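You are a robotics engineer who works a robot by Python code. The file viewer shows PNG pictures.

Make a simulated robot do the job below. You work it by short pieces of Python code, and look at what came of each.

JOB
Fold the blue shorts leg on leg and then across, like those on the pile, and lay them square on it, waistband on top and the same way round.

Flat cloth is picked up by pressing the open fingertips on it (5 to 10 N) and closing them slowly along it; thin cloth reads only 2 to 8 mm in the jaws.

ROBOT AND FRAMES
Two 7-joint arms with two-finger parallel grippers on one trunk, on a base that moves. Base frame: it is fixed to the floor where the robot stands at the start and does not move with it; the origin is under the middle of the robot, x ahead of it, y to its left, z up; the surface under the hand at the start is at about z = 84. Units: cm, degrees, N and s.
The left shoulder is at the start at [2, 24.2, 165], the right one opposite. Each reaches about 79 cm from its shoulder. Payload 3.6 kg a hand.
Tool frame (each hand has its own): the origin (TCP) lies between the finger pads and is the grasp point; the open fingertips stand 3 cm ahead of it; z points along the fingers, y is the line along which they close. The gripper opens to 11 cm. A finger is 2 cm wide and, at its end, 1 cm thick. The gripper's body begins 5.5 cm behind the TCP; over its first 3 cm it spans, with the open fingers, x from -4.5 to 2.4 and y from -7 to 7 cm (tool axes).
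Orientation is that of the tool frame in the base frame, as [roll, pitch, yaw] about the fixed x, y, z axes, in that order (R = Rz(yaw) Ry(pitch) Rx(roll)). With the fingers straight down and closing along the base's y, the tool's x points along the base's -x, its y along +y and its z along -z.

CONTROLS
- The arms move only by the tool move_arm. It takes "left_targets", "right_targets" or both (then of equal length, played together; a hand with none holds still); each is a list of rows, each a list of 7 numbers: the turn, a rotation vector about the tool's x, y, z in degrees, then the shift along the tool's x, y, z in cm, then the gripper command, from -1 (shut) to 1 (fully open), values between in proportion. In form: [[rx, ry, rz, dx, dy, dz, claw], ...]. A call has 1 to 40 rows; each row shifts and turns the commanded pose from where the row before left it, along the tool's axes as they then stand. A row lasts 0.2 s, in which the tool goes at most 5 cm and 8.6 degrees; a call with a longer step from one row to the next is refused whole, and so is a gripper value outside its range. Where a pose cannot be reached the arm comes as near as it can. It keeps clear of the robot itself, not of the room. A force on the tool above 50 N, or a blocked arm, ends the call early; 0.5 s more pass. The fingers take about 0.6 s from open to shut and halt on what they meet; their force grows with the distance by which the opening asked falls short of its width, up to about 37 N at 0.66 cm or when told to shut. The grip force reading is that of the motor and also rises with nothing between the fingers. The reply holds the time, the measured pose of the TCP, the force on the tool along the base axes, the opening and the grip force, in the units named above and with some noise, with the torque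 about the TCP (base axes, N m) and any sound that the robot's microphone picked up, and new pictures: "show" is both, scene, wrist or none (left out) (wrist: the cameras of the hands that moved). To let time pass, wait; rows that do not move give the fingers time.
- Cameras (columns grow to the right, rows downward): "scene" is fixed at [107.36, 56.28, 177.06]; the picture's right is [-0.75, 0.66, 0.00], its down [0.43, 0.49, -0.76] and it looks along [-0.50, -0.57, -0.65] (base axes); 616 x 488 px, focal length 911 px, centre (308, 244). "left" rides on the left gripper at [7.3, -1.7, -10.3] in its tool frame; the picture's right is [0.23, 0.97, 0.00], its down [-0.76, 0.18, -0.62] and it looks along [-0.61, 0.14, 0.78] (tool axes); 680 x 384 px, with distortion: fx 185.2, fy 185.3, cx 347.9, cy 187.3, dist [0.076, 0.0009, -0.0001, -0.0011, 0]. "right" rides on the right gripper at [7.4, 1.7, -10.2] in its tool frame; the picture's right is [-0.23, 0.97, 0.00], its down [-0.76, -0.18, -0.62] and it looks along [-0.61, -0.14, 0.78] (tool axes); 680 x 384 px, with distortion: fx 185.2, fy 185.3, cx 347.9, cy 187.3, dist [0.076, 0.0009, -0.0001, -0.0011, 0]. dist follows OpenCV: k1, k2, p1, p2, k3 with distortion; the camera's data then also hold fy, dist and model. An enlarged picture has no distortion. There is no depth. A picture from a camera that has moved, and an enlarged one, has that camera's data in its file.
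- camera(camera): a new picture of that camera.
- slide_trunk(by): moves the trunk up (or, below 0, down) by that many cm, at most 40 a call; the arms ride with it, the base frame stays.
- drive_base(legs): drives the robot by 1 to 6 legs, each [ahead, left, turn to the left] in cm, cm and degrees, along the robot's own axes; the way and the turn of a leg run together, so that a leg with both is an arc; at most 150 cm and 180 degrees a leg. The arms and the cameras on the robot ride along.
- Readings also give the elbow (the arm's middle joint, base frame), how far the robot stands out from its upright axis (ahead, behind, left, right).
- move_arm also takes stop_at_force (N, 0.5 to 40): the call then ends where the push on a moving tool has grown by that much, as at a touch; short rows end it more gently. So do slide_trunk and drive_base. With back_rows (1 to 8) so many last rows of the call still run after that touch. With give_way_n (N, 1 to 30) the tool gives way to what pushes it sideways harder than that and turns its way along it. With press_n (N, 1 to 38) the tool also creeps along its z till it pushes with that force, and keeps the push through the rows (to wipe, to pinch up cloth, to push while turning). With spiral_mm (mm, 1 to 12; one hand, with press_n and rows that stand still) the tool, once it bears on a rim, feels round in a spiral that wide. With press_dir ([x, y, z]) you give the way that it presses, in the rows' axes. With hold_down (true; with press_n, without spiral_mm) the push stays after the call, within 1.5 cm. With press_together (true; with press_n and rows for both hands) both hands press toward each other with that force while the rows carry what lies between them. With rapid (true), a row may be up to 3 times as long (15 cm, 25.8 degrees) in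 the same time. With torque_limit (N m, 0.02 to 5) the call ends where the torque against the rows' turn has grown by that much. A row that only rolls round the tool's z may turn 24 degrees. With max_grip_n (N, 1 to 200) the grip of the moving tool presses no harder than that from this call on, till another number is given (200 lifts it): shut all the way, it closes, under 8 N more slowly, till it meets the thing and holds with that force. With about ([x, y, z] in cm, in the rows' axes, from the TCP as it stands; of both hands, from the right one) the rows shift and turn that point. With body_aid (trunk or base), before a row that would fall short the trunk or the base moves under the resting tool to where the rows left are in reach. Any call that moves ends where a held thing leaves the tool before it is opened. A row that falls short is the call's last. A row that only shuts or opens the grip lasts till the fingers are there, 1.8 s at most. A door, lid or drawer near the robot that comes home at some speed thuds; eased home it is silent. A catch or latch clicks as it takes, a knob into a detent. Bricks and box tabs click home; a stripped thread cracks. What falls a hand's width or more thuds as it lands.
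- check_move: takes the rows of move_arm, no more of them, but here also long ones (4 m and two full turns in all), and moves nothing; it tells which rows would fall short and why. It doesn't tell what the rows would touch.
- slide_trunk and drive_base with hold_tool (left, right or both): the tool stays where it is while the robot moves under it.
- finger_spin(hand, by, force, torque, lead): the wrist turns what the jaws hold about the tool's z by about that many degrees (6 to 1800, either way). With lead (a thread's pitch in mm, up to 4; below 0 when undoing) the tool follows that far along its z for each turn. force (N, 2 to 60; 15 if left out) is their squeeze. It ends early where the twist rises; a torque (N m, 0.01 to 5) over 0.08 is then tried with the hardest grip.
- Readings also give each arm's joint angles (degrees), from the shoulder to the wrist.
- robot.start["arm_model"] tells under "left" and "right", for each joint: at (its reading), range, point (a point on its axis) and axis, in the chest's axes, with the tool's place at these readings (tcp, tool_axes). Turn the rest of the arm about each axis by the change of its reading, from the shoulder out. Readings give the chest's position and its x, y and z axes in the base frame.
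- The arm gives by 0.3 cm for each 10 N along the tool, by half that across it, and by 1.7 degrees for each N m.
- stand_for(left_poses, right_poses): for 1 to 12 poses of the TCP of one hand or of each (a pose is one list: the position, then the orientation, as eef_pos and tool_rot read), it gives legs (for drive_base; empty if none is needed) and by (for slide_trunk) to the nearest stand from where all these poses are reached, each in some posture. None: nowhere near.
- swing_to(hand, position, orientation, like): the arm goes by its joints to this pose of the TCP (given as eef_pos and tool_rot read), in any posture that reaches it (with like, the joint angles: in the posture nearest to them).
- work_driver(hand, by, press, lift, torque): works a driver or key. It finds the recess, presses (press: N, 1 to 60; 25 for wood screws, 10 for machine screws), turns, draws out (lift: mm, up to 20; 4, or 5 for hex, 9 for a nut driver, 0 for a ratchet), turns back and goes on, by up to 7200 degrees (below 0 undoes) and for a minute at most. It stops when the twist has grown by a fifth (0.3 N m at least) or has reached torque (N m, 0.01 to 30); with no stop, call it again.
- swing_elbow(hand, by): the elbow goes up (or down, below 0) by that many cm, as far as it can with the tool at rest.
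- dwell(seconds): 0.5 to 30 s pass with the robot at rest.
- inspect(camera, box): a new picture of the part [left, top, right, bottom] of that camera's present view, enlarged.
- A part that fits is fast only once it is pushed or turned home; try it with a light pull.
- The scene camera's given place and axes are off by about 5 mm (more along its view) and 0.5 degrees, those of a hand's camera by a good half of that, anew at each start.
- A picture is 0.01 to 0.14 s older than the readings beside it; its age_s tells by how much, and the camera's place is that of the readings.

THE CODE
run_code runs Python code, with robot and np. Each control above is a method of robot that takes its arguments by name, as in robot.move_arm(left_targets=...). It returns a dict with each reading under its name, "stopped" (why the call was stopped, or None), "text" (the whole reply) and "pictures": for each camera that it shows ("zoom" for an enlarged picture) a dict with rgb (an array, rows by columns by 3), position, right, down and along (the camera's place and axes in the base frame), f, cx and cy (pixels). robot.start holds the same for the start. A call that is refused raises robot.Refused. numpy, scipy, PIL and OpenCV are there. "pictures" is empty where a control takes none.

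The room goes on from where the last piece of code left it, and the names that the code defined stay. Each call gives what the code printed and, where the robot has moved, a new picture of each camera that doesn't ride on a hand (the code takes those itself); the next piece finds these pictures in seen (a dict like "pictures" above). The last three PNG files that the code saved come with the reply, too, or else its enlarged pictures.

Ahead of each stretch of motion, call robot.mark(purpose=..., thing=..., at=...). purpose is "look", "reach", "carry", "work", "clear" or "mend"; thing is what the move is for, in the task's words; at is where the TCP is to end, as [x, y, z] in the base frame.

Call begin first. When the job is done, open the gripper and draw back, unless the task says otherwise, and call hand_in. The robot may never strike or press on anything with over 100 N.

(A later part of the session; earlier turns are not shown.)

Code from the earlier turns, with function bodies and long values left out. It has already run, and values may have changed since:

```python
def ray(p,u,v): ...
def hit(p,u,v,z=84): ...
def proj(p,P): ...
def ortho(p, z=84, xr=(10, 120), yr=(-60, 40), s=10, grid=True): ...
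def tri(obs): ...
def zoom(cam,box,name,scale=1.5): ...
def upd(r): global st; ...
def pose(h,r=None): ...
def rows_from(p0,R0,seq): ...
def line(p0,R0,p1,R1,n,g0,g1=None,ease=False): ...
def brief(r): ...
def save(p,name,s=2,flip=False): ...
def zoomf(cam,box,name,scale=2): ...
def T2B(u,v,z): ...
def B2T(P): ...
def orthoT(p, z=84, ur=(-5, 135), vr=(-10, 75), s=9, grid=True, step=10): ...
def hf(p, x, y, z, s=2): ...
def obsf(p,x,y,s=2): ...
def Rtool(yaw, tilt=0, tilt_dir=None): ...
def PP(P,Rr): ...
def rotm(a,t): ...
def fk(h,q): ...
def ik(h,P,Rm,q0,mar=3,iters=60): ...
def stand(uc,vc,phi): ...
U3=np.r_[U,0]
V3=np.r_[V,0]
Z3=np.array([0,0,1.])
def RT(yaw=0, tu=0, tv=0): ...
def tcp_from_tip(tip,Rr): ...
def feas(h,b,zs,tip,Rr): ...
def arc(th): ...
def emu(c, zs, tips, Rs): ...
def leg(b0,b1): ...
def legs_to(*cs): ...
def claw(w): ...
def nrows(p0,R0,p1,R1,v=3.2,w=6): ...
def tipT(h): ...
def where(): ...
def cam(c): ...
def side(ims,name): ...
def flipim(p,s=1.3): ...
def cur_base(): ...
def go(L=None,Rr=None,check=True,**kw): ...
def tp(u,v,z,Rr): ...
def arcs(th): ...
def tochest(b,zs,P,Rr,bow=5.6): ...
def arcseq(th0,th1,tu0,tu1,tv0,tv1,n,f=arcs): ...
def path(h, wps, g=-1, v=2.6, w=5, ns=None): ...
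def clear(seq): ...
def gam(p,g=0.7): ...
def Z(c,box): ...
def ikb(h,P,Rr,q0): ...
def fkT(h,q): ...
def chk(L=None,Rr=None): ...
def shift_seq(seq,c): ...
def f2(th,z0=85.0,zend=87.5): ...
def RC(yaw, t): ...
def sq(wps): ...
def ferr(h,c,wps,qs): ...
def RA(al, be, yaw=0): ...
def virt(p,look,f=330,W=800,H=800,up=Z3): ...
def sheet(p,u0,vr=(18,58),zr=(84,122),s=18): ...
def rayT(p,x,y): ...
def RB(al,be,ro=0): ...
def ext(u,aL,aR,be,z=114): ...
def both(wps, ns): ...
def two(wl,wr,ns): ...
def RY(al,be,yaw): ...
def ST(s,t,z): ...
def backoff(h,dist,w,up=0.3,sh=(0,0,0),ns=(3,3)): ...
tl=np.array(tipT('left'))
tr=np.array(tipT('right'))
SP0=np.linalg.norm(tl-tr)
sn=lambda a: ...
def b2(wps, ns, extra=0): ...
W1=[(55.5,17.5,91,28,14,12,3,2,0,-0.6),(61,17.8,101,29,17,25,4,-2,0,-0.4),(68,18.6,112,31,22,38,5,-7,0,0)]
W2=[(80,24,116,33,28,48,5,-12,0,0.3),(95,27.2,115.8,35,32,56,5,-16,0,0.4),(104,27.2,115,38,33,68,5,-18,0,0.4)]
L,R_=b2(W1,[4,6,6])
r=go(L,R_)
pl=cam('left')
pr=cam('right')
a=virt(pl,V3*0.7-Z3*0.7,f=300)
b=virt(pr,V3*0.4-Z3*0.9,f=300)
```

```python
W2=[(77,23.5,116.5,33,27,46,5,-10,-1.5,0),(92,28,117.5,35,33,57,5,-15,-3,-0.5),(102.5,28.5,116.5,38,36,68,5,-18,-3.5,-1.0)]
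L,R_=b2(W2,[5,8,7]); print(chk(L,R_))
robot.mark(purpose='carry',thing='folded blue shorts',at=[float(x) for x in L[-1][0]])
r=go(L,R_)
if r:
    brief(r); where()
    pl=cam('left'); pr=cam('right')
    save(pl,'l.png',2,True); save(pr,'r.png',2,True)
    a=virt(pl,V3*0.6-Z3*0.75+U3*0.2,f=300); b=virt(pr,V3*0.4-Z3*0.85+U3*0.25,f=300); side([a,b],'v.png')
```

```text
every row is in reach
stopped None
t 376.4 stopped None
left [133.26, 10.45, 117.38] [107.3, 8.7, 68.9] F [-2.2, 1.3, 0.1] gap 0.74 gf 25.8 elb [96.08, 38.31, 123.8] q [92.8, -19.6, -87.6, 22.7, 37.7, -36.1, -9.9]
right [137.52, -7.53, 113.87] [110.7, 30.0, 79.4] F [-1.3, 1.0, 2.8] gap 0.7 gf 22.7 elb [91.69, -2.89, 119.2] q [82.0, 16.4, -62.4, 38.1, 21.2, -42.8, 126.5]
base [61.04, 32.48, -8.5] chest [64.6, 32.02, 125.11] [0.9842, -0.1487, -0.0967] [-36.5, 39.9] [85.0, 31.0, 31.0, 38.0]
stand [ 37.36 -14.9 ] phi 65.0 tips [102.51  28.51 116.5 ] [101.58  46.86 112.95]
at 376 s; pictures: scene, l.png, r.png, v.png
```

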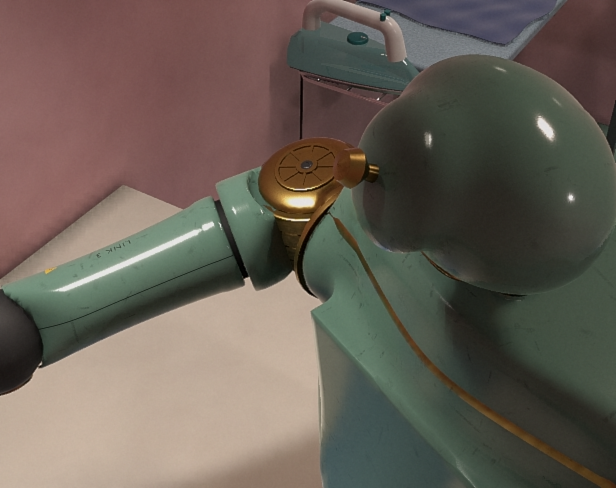

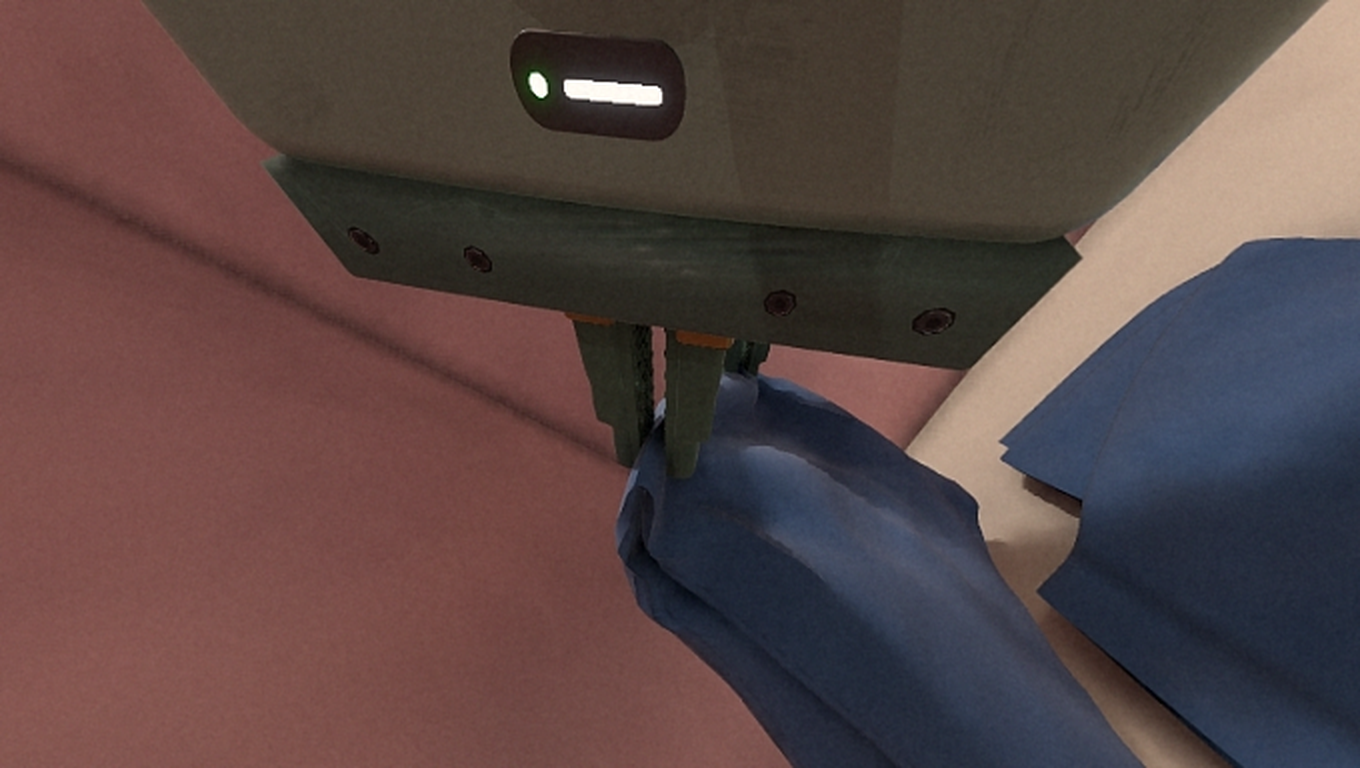

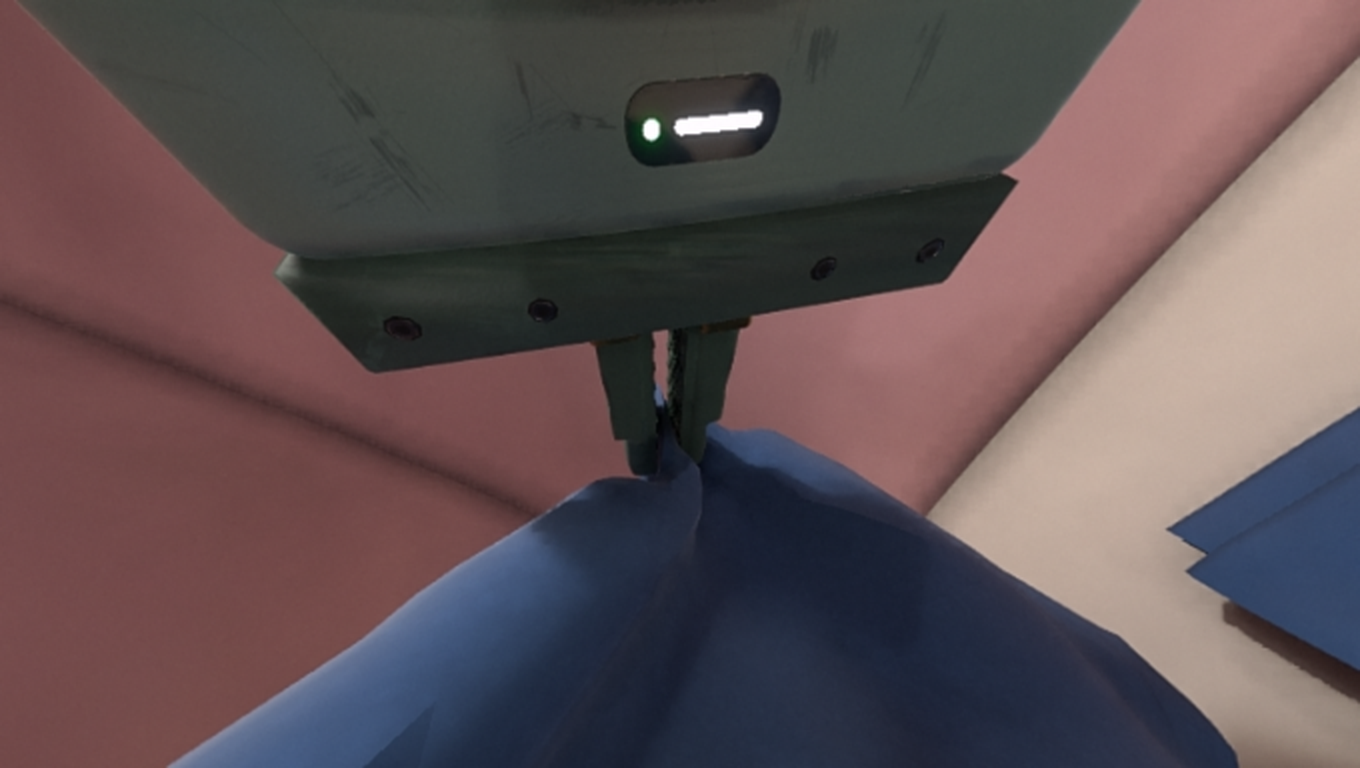

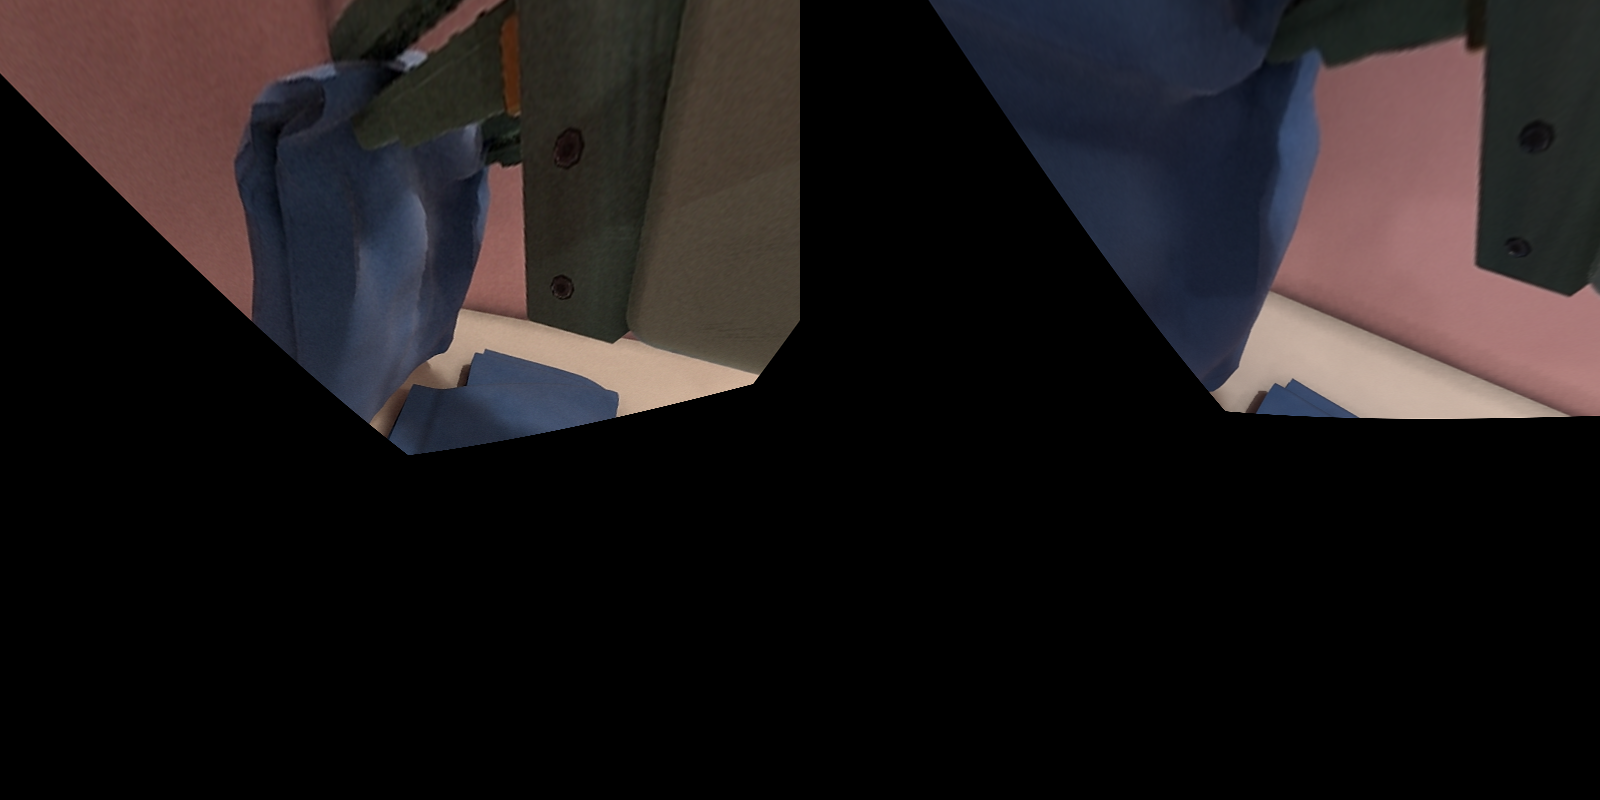

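```python
def tT(o):
    P,e=tri(o); return B2T(P),e
for a_,b_ in [((975,500),(1117,635)),((975,500),(1236,755)),((955,480),(1117,635)),((980,535),(1236,755)),((999,441),(1168,528)),((1001,458),(1187,571))]:
    print(a_,b_,tT([obsf(pl,*a_),obsf(pr,*b_)]))
print('pile waist far corner',hf(pl,1038,591,87.6),'wing',hf(pl,1001,458,87.3),'shadow',hf(pl,1003,541,83.8),'fold far',hf(pl,1245,242,87.6), 'waist edge',hf(pl,1230,765,87.6))
z=Z('left',[130,0,330,200]); save(z,'z.png',2,True)
z=Z('right',[30,0,230,150]); save(z,'z2.png',2,True)
print(B2T(pl['position']),B2T(pr['position']))
```

```text
(975, 500) (1117, 635) (array([101.89,  52.84,  85.77]), [0.48, 0.48])
(975, 500) (1236, 755) (array([100.87,  44.63,  92.64]), [0.48, 0.48])
(955, 480) (1117, 635) (array([100.6 ,  49.1 ,  91.23]), [0.43, 0.43])
(980, 535) (1236, 755) (array([103.  ,  47.47,  87.75]), [0.29, 0.29])
(999, 441) (1168, 528) (array([95.81, 54.29, 86.4 ]), [0.37, 0.37])
(1001, 458) (1187, 571) (array([97.19, 52.33, 86.84]), [0.41, 0.41])
pile waist far corner [103.83  41.92  87.6 ] wing [96.79 51.62 87.3 ] shadow [103.28  49.99  83.8 ] fold far [77.43 49.14 87.6 ] waist edge [104.37  32.56  87.6 ]
[ 96.69  14.47 117.66] [ 95.27  33.1  114.7 ]
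at 379 s; pictures: z.png, z2.png
```

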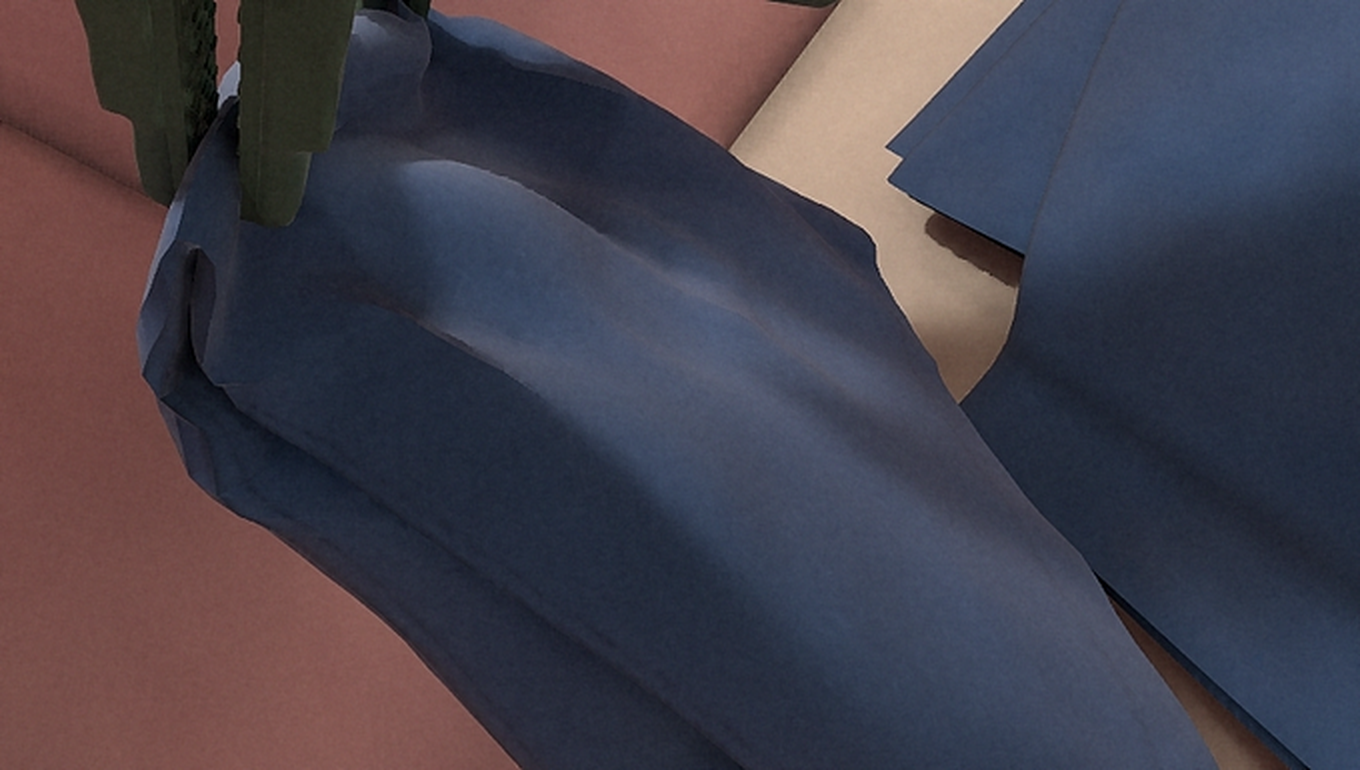

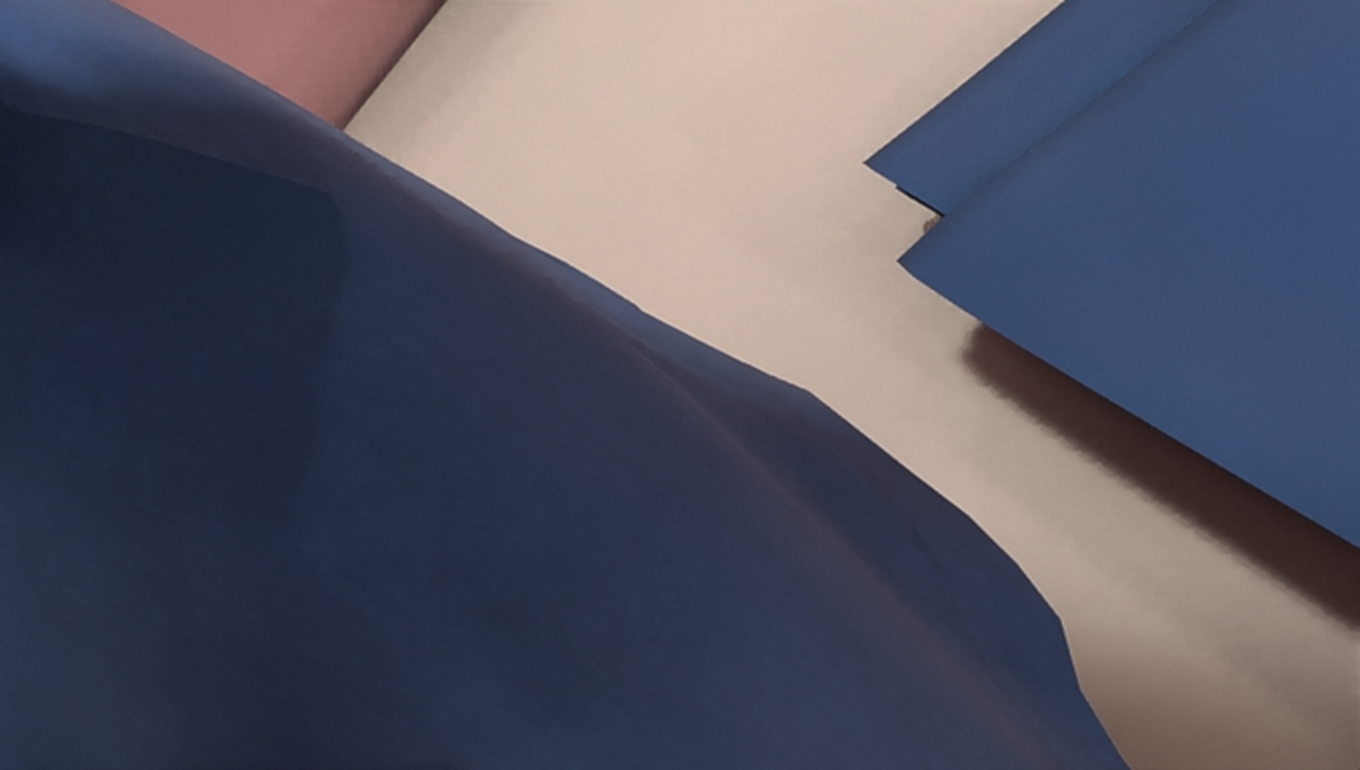

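```python
W3=[(102.8,29.7,113.2,39,36,68,5,-18,-3.5,-2.0),(100.8,29.9,110.4,38,35,64,5,-17,-2.8,-3.0),(96.3,29.2,107,37,32,57,5,-15,-1.8,-2.3)]
L,R_=b2(W3,[4,4,6]); print(chk(L,R_))
robot.mark(purpose='carry',thing='folded blue shorts onto the pile',at=[float(x) for x in L[-1][0]])
r=go(L,R_)
if r:
    brief(r); where()
    pl=cam('left'); pr=cam('right')
    save(pl,'l.png',2,True); save(pr,'r.png',2,True)
    a=virt(pl,V3*0.6-Z3*0.75+U3*0.2,f=400); b=virt(pr,V3*0.5-Z3*0.75+U3*0.25,f=400); side([a,b],'v.png')
```

```text
left hand would fall short: row 2, 3, 4 (row 2: joint 2 at its end (1 is at the shoulder); short by 0.5 cm and 0.0 degrees; another posture of the arm reaches the last pose; with body_aid the robot looks for a place from which the rows are in reach)
NOT MOVED: left hand would fall short: row 2, 3, 4 (row 2: joint 2 at its end (1 is at the shoulder); short by 0.5 cm and 0.0 degrees; another posture of the arm reaches the last pose; with body_aid the robot looks for a place from which the rows are in reach)
at 379 s; pictures: scene
```

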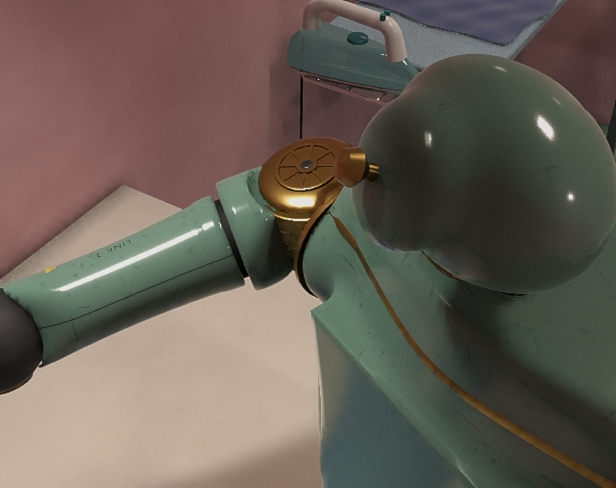

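```python
for nm,W in {'a':[(102.3,29.2,113.2,42,36,68,5,-18,-3.5,-1.8),(100.5,29.5,110.4,41,35,64,5,-17,-2.8,-2.8),(96.3,29.2,107,38,32,57,5,-15,-1.8,-2.3)],
             'b':[(102.3,29.0,113.2,39,36,68,5,-18,-3.5,-1.8),(100.5,29.3,110.4,39,35,64,5,-17,-2.8,-2.8),(96.3,29.0,107,37,32,57,5,-15,-1.8,-2.3)]}.items():
    L,R_=b2(W,[4,4,6]); print(nm,chk(L,R_))
```

```text
a every row is in reach
b every row is in reach
at 379 s; pictures: scene
```

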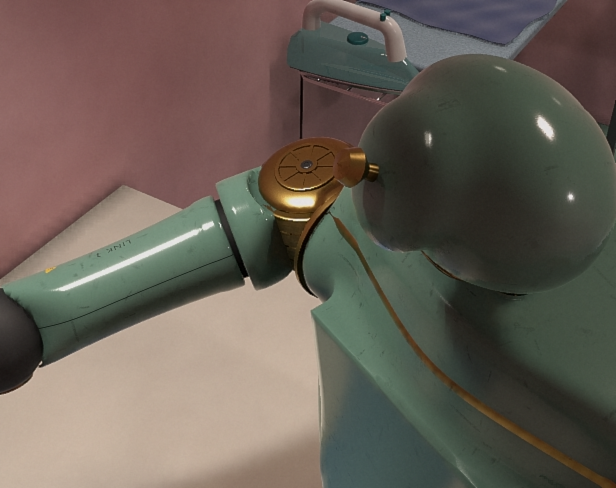

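```python
robot.mark(purpose='carry',thing='folded blue shorts onto the pile',at=[float(x) for x in L[-1][0]])
r=go(L,R_)
if r:
    brief(r); where()
    pl=cam('left'); pr=cam('right')
    save(pl,'l.png',2,True); save(pr,'r.png',2,True)
    a=virt(pl,V3*0.6-Z3*0.75+U3*0.2,f=400); b=virt(pr,V3*0.5-Z3*0.75+U3*0.25,f=400); side([a,b],'v.png')
```

```text
stopped None
t 383.2 stopped None
left [127.63, 8.24, 108.32] [116.6, 14.5, 71.6] F [-2.5, 2.1, 1.3] gap 0.7 gf 25.7 elb [96.59, 39.89, 119.6] q [84.7, -16.3, -87.7, 38.2, 36.0, -48.6, 5.4]
right [130.59, -10.38, 106.68] [121.7, 29.7, 86.6] F [-0.1, 0.4, 1.6] gap 0.7 gf 22.3 elb [86.31, -10.42, 114.99] q [71.9, 32.3, -62.7, 63.5, 33.0, -55.1, 126.9]
base [61.04, 32.48, -8.5] chest [64.58, 31.99, 125.06] [0.9841, -0.1486, -0.0968] [-36.5, 39.9] [78.0, 31.0, 31.0, 46.0]
stand [ 37.33 -14.89] phi 65.0 tips [ 96.3   29.   107.02] [ 94.01  47.49 105.31]
at 383 s; pictures: scene, l.png, r.png, v.png
```

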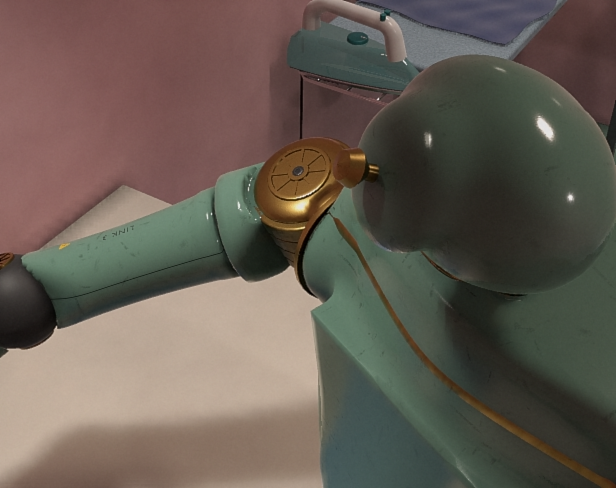

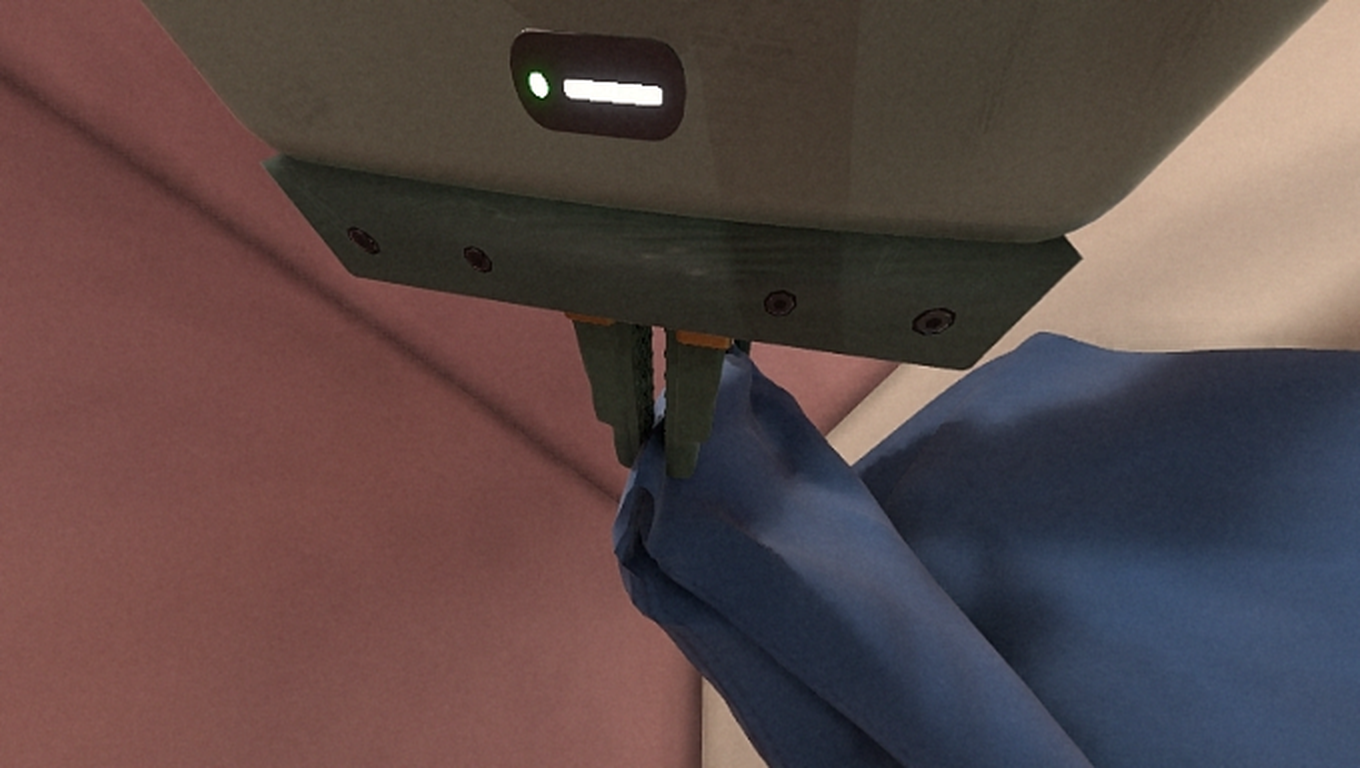

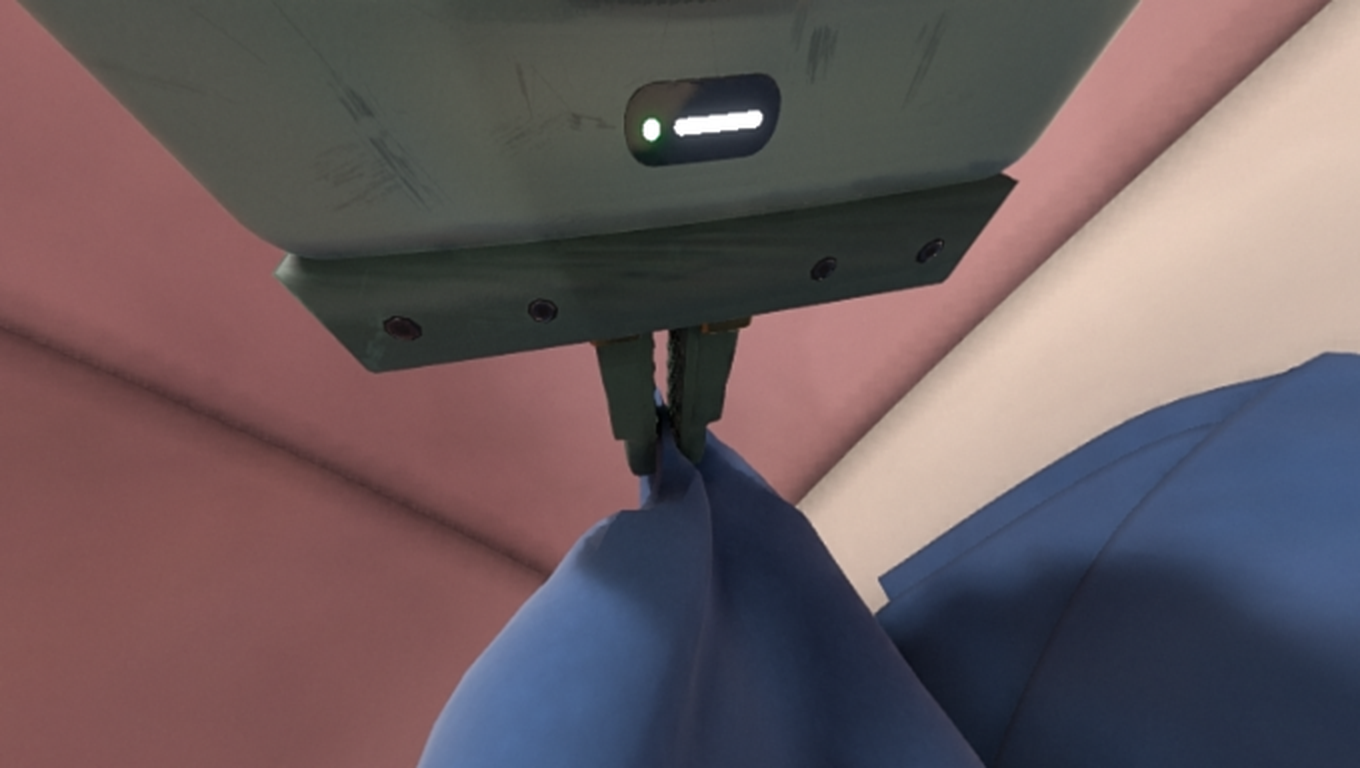

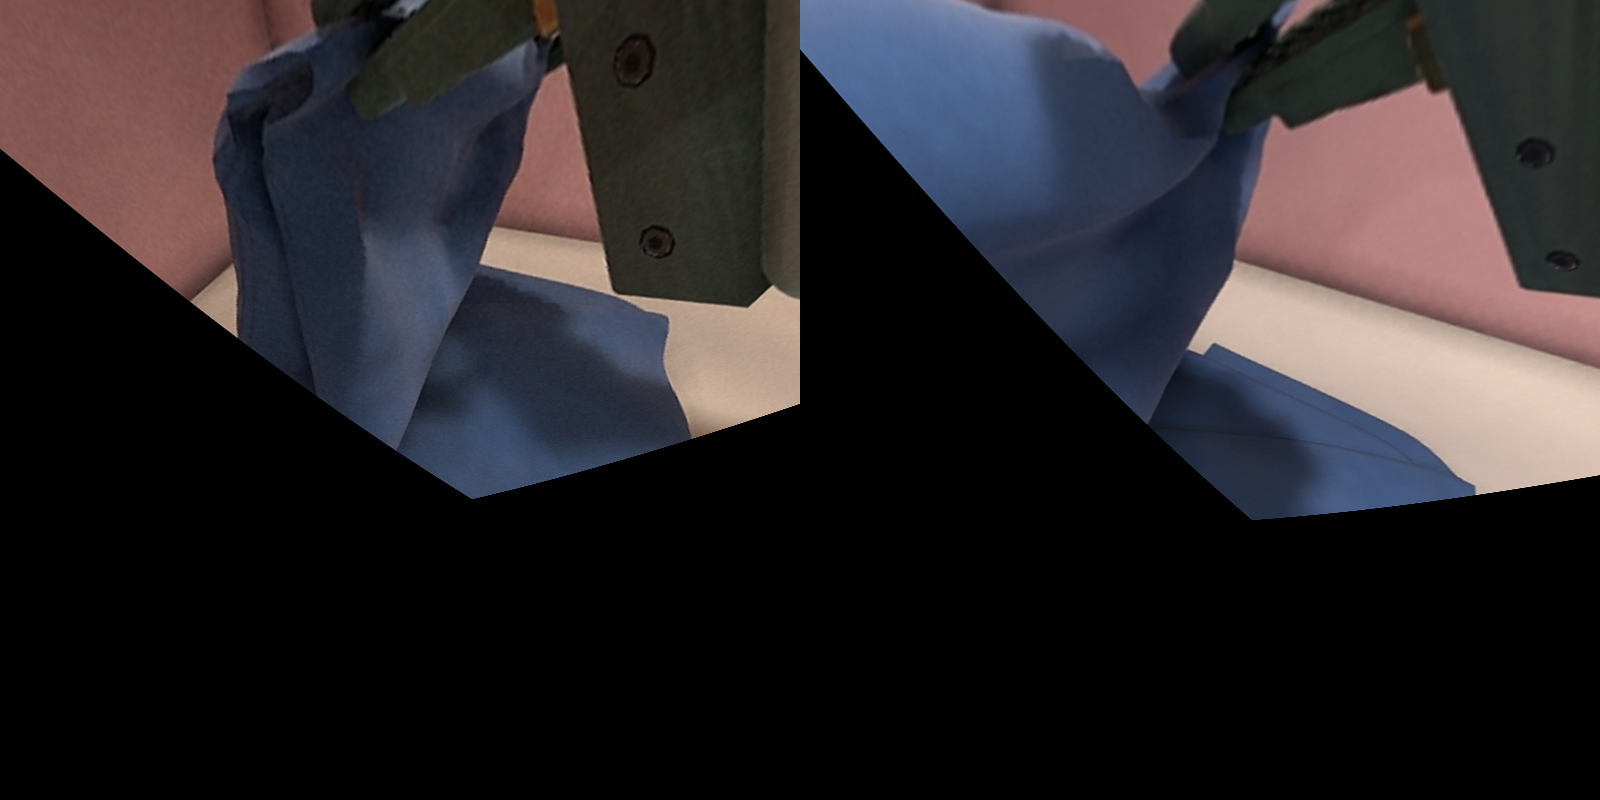

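```python
W4=[(91,28.2,102.3,34,27,50,4,-10,-0.8,-1.2),(86.3,27.5,96.8,32,22,44,3,-5,-0.2,-0.4),(83.5,27.2,92.8,30,18,42,2,-2,0.1,0.1)]
L,R_=b2(W4,[6,6,5]); print(chk(L,R_),clear(L),clear(R_))
robot.mark(purpose='carry',thing='folded blue shorts onto the pile',at=[float(x) for x in L[-1][0]])
r=go(L,R_)
if r:
    brief(r); where()
    pl=cam('left'); pr=cam('right')
    save(pl,'l.png',2,True); save(pr,'r.png',2,True)
    a=virt(pl,V3*0.6-Z3*0.55+U3*0.4,f=350); b=virt(pr,V3*0.5-Z3*0.6+U3*0.4,f=350); side([a,b],'v.png')
```

```text
every row is in reach 92.7 93.7
stopped None
t 387.4 stopped None
left [115.16, 6.0, 94.79] [133.0, 20.4, 83.8] F [-2.5, 1.7, 2.0] gap 0.7 gf 25.3 elb [93.61, 39.3, 112.2] q [69.0, -18.5, -87.8, 50.1, 34.9, -67.9, 27.3]
right [120.43, -12.32, 95.04] [137.0, 14.5, 95.5] F [-0.3, -0.6, 1.3] gap 0.7 gf 21.8 elb [79.1, -15.99, 112.81] q [60.8, 47.3, -64.6, 77.3, 55.2, -52.8, 122.5]
base [61.04, 32.48, -8.5] chest [64.54, 31.98, 125.08] [0.9842, -0.1486, -0.0964] [-36.5, 39.9] [68.0, 31.0, 31.0, 52.0]
stand [ 37.3  -14.89] phi 65.0 tips [83.45 27.32 92.87] [83.48 45.81 92.92]
at 387 s; pictures: scene, l.png, r.png, v.png
```

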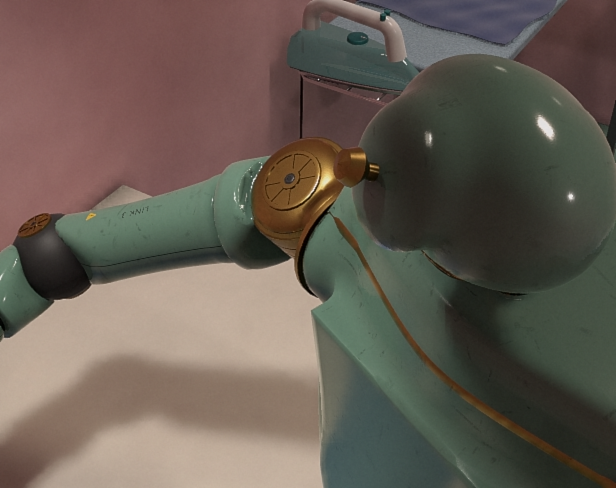

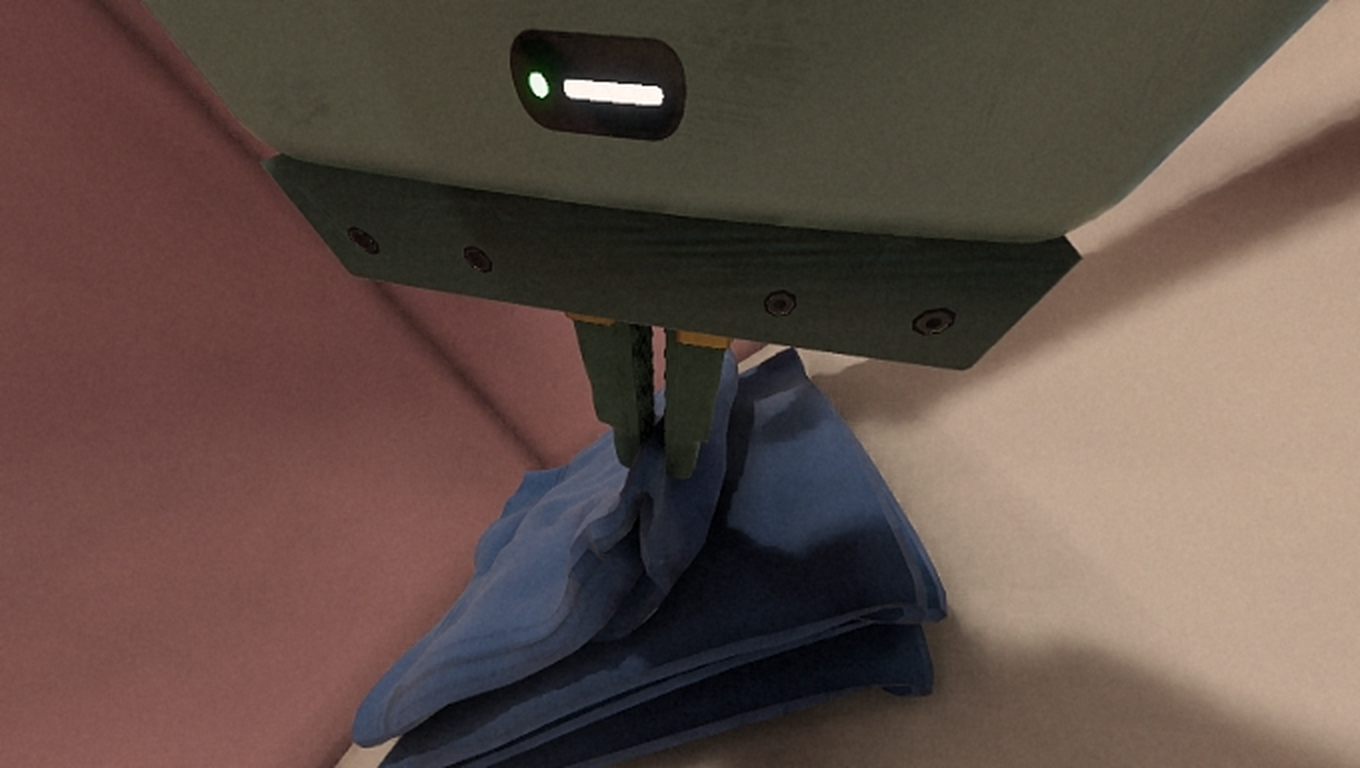

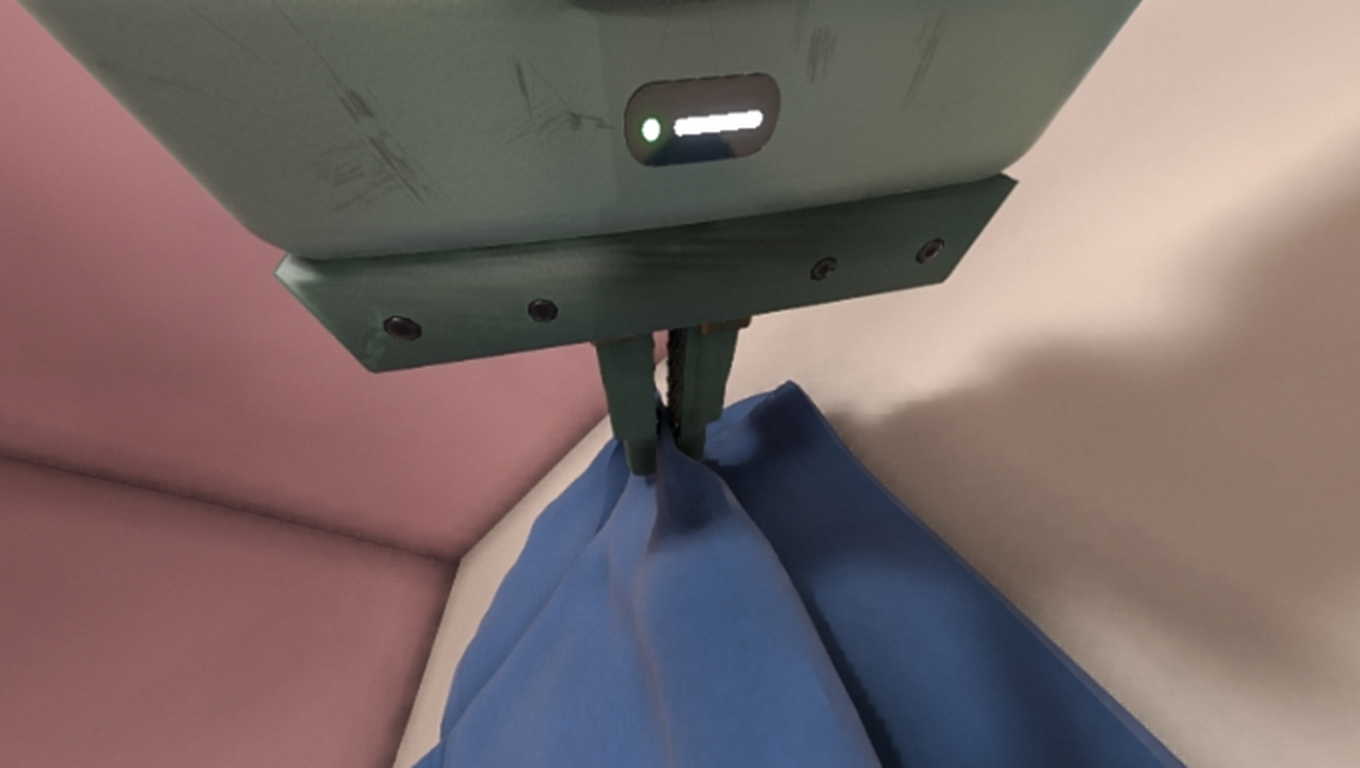

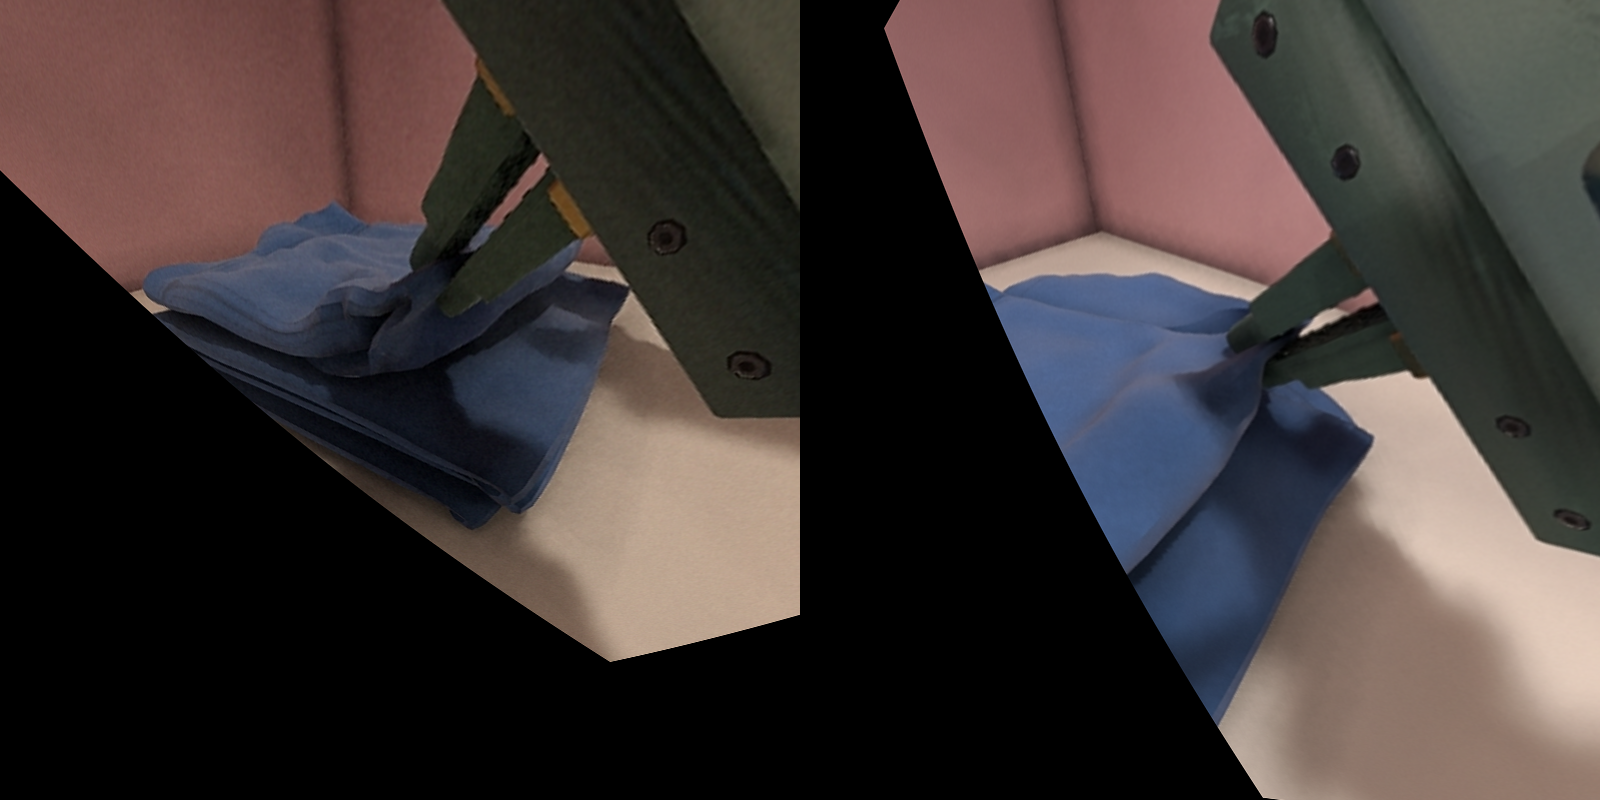

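```python
print('L cam',B2T(pl['position']),'R cam',B2T(pr['position']))
print('pile far fold corner',tT([obsf(pl,793,348),obsf(pr,791,381)]))
for z_ in (87.0,87.5):
    print(z_,'near corner',hf(pl,925,603,z_),hf(pl,943,600,z_),'near edge',hf(pl,700,655,z_),hf(pl,500,728,z_),hf(pl,395,762,z_),'fold edge',hf(pl,865,455,z_),'R',hf(pr,1180,765,z_),hf(pr,960,560,z_))
for z_ in (88.5,89.5,90.5):
    print(z_,'my waist corner',hf(pl,360,740,z_),'edge',hf(pl,500,688,z_),'hem tuck',hf(pl,610,642,z_),'far waist',hf(pl,526,472,z_), 'R: wing',hf(pr,535,520,z_),hf(pr,455,680,z_),hf(pr,441,742,z_))
orthoT(pl,87.8,(70,112),(15,58),s=14,step=5).save('a.png'); orthoT(pr,88.5,(70,112),(15,58),s=14,step=5).save('b.png')
z=Z('left',[290,0,520,190]); save(z,'z.png',2,True)
```

```text
L cam [77.11 14.29 97.61] R cam [ 77.62  34.69 101.56]
pile far fold corner (array([77.68, 50.46, 87.02]), [0.4, 0.4])
87.0 near corner [78.01 23.22 87.  ] [77.59 23.17 87.  ] near edge [85.42 23.75 87.  ] [96.17 23.9  87.  ] [104.49  24.42  87.  ] fold edge [77.16 30.31 87.  ] R [77.89 35.84 87.  ] [78.13 40.01 87.  ]
87.5 near corner [77.97 22.8  87.5 ] [77.57 22.76 87.5 ] near edge [85.03 23.31 87.5 ] [95.27 23.45 87.5 ] [103.2   23.94  87.5 ] fold edge [77.16 29.56 87.5 ] R [77.88 35.8  87.5 ] [78.11 39.83 87.5 ]
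88.5 my waist corner [106.7   25.03  88.5 ] edge [95.04 24.25 88.5 ] hem tuck [88.62 24.15 88.5 ] far waist [125.04  65.38  88.5 ] R: wing [100.19  56.27  88.5 ] [107.37  48.67  88.5 ] [107.06  45.6   88.5 ]
89.5 my waist corner [103.45  23.86  89.5 ] edge [93.07 23.16 89.5 ] hem tuck [87.36 23.06 89.5 ] far waist [119.78  59.78  89.5 ] R: wing [98.46 54.61 89.5 ] [105.09  47.6   89.5 ] [104.81  44.76  89.5 ]
90.5 my waist corner [100.2   22.68  90.5 ] edge [91.1  22.06 90.5 ] hem tuck [86.1  21.98 90.5 ] far waist [114.52  54.17  90.5 ] R: wing [96.73 52.96 90.5 ] [102.81  46.53  90.5 ] [102.55  43.93  90.5 ]
at 387 s; pictures: a.png, b.png, z.png
```

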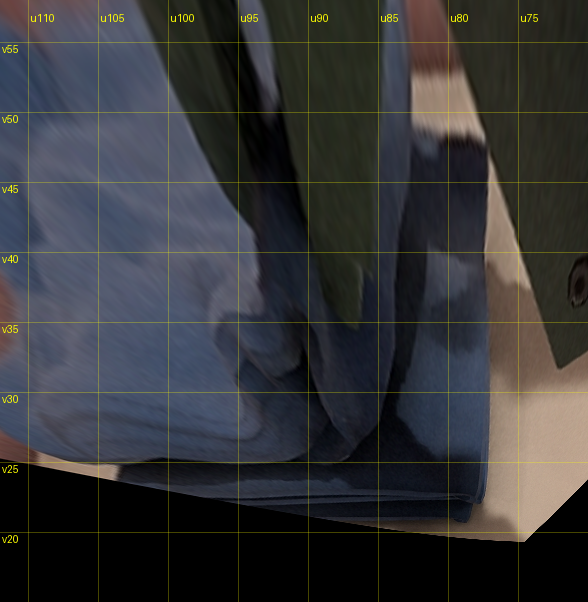

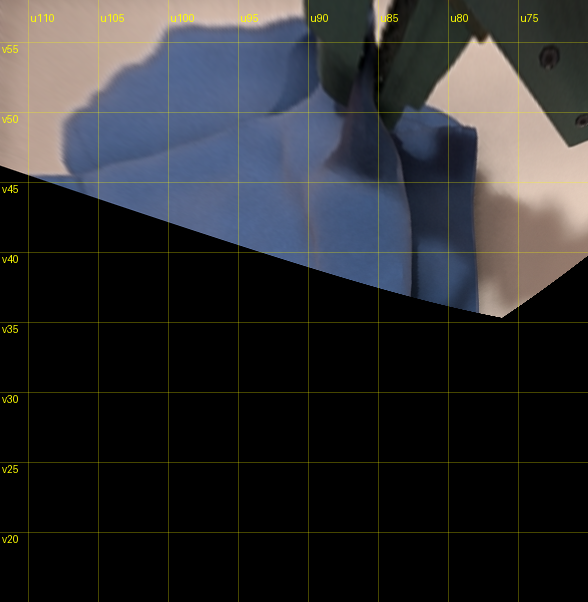

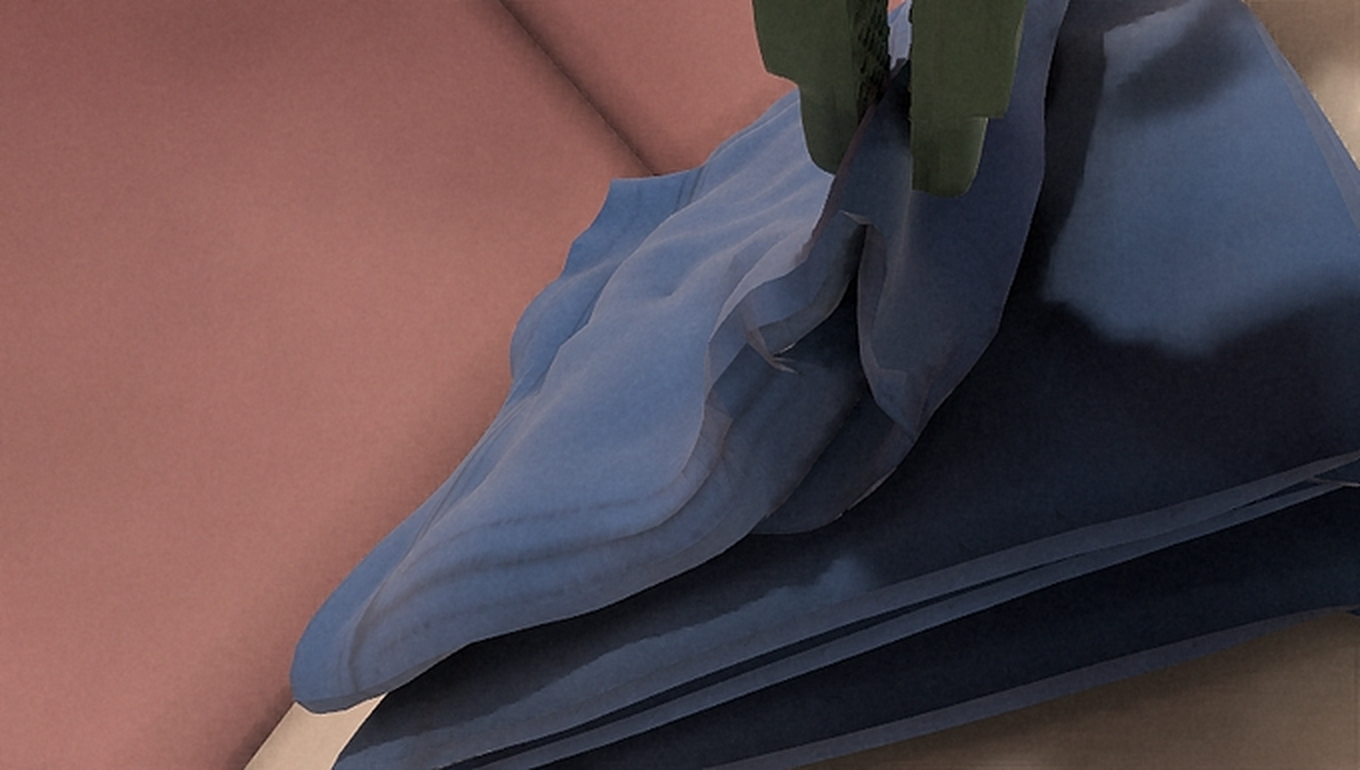

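```python
W5=[(81.4,26.9,91.2,29,15,43,2,0,0.2,0.4),(80.0,26.7,89.8,28,13,44,2,0,0.3,0.6)]
L,R_=b2(W5,[4,4],extra=0.1); print(chk(L,R_),clear(L),clear(R_))
robot.mark(purpose='carry',thing='folded blue shorts onto the pile',at=[float(x) for x in L[-1][0]])
r=go(L,R_)
if r:
    brief(r); where()
    pl=cam('left'); pr=cam('right')
    save(pl,'l.png',2,True); save(pr,'r.png',2,True)
    a=virt(pl,V3*0.6-Z3*0.55+U3*0.4,f=350); b=virt(pr,V3*0.5-Z3*0.6+U3*0.4,f=350); side([a,b],'v.png')
```

```text
every row is in reach 89.5 90.8
stopped None
t 389.4 stopped None
left [111.54, 5.51, 91.69] [132.2, 18.6, 85.0] F [-1.3, 1.6, 2.3] gap 0.7 gf 25.4 elb [91.69, 38.4, 110.19] q [63.9, -20.8, -90.2, 50.5, 29.9, -72.8, 33.6]
right [117.58, -12.87, 92.23] [135.0, 9.6, 97.2] F [0.8, -0.1, 2.0] gap 0.7 gf 22.4 elb [76.21, -17.48, 112.08] q [55.1, 52.1, -63.9, 80.2, 56.6, -42.7, 118.7]
base [61.04, 32.48, -8.5] chest [64.56, 32.0, 125.08] [0.9842, -0.1486, -0.0965] [-36.5, 39.9] [66.0, 31.0, 31.0, 54.0]
stand [ 37.32 -14.9 ] phi 65.0 tips [79.92 26.67 89.78] [80.73 45.29 90.14]
at 389 s; pictures: scene, l.png, r.png, v.png
```

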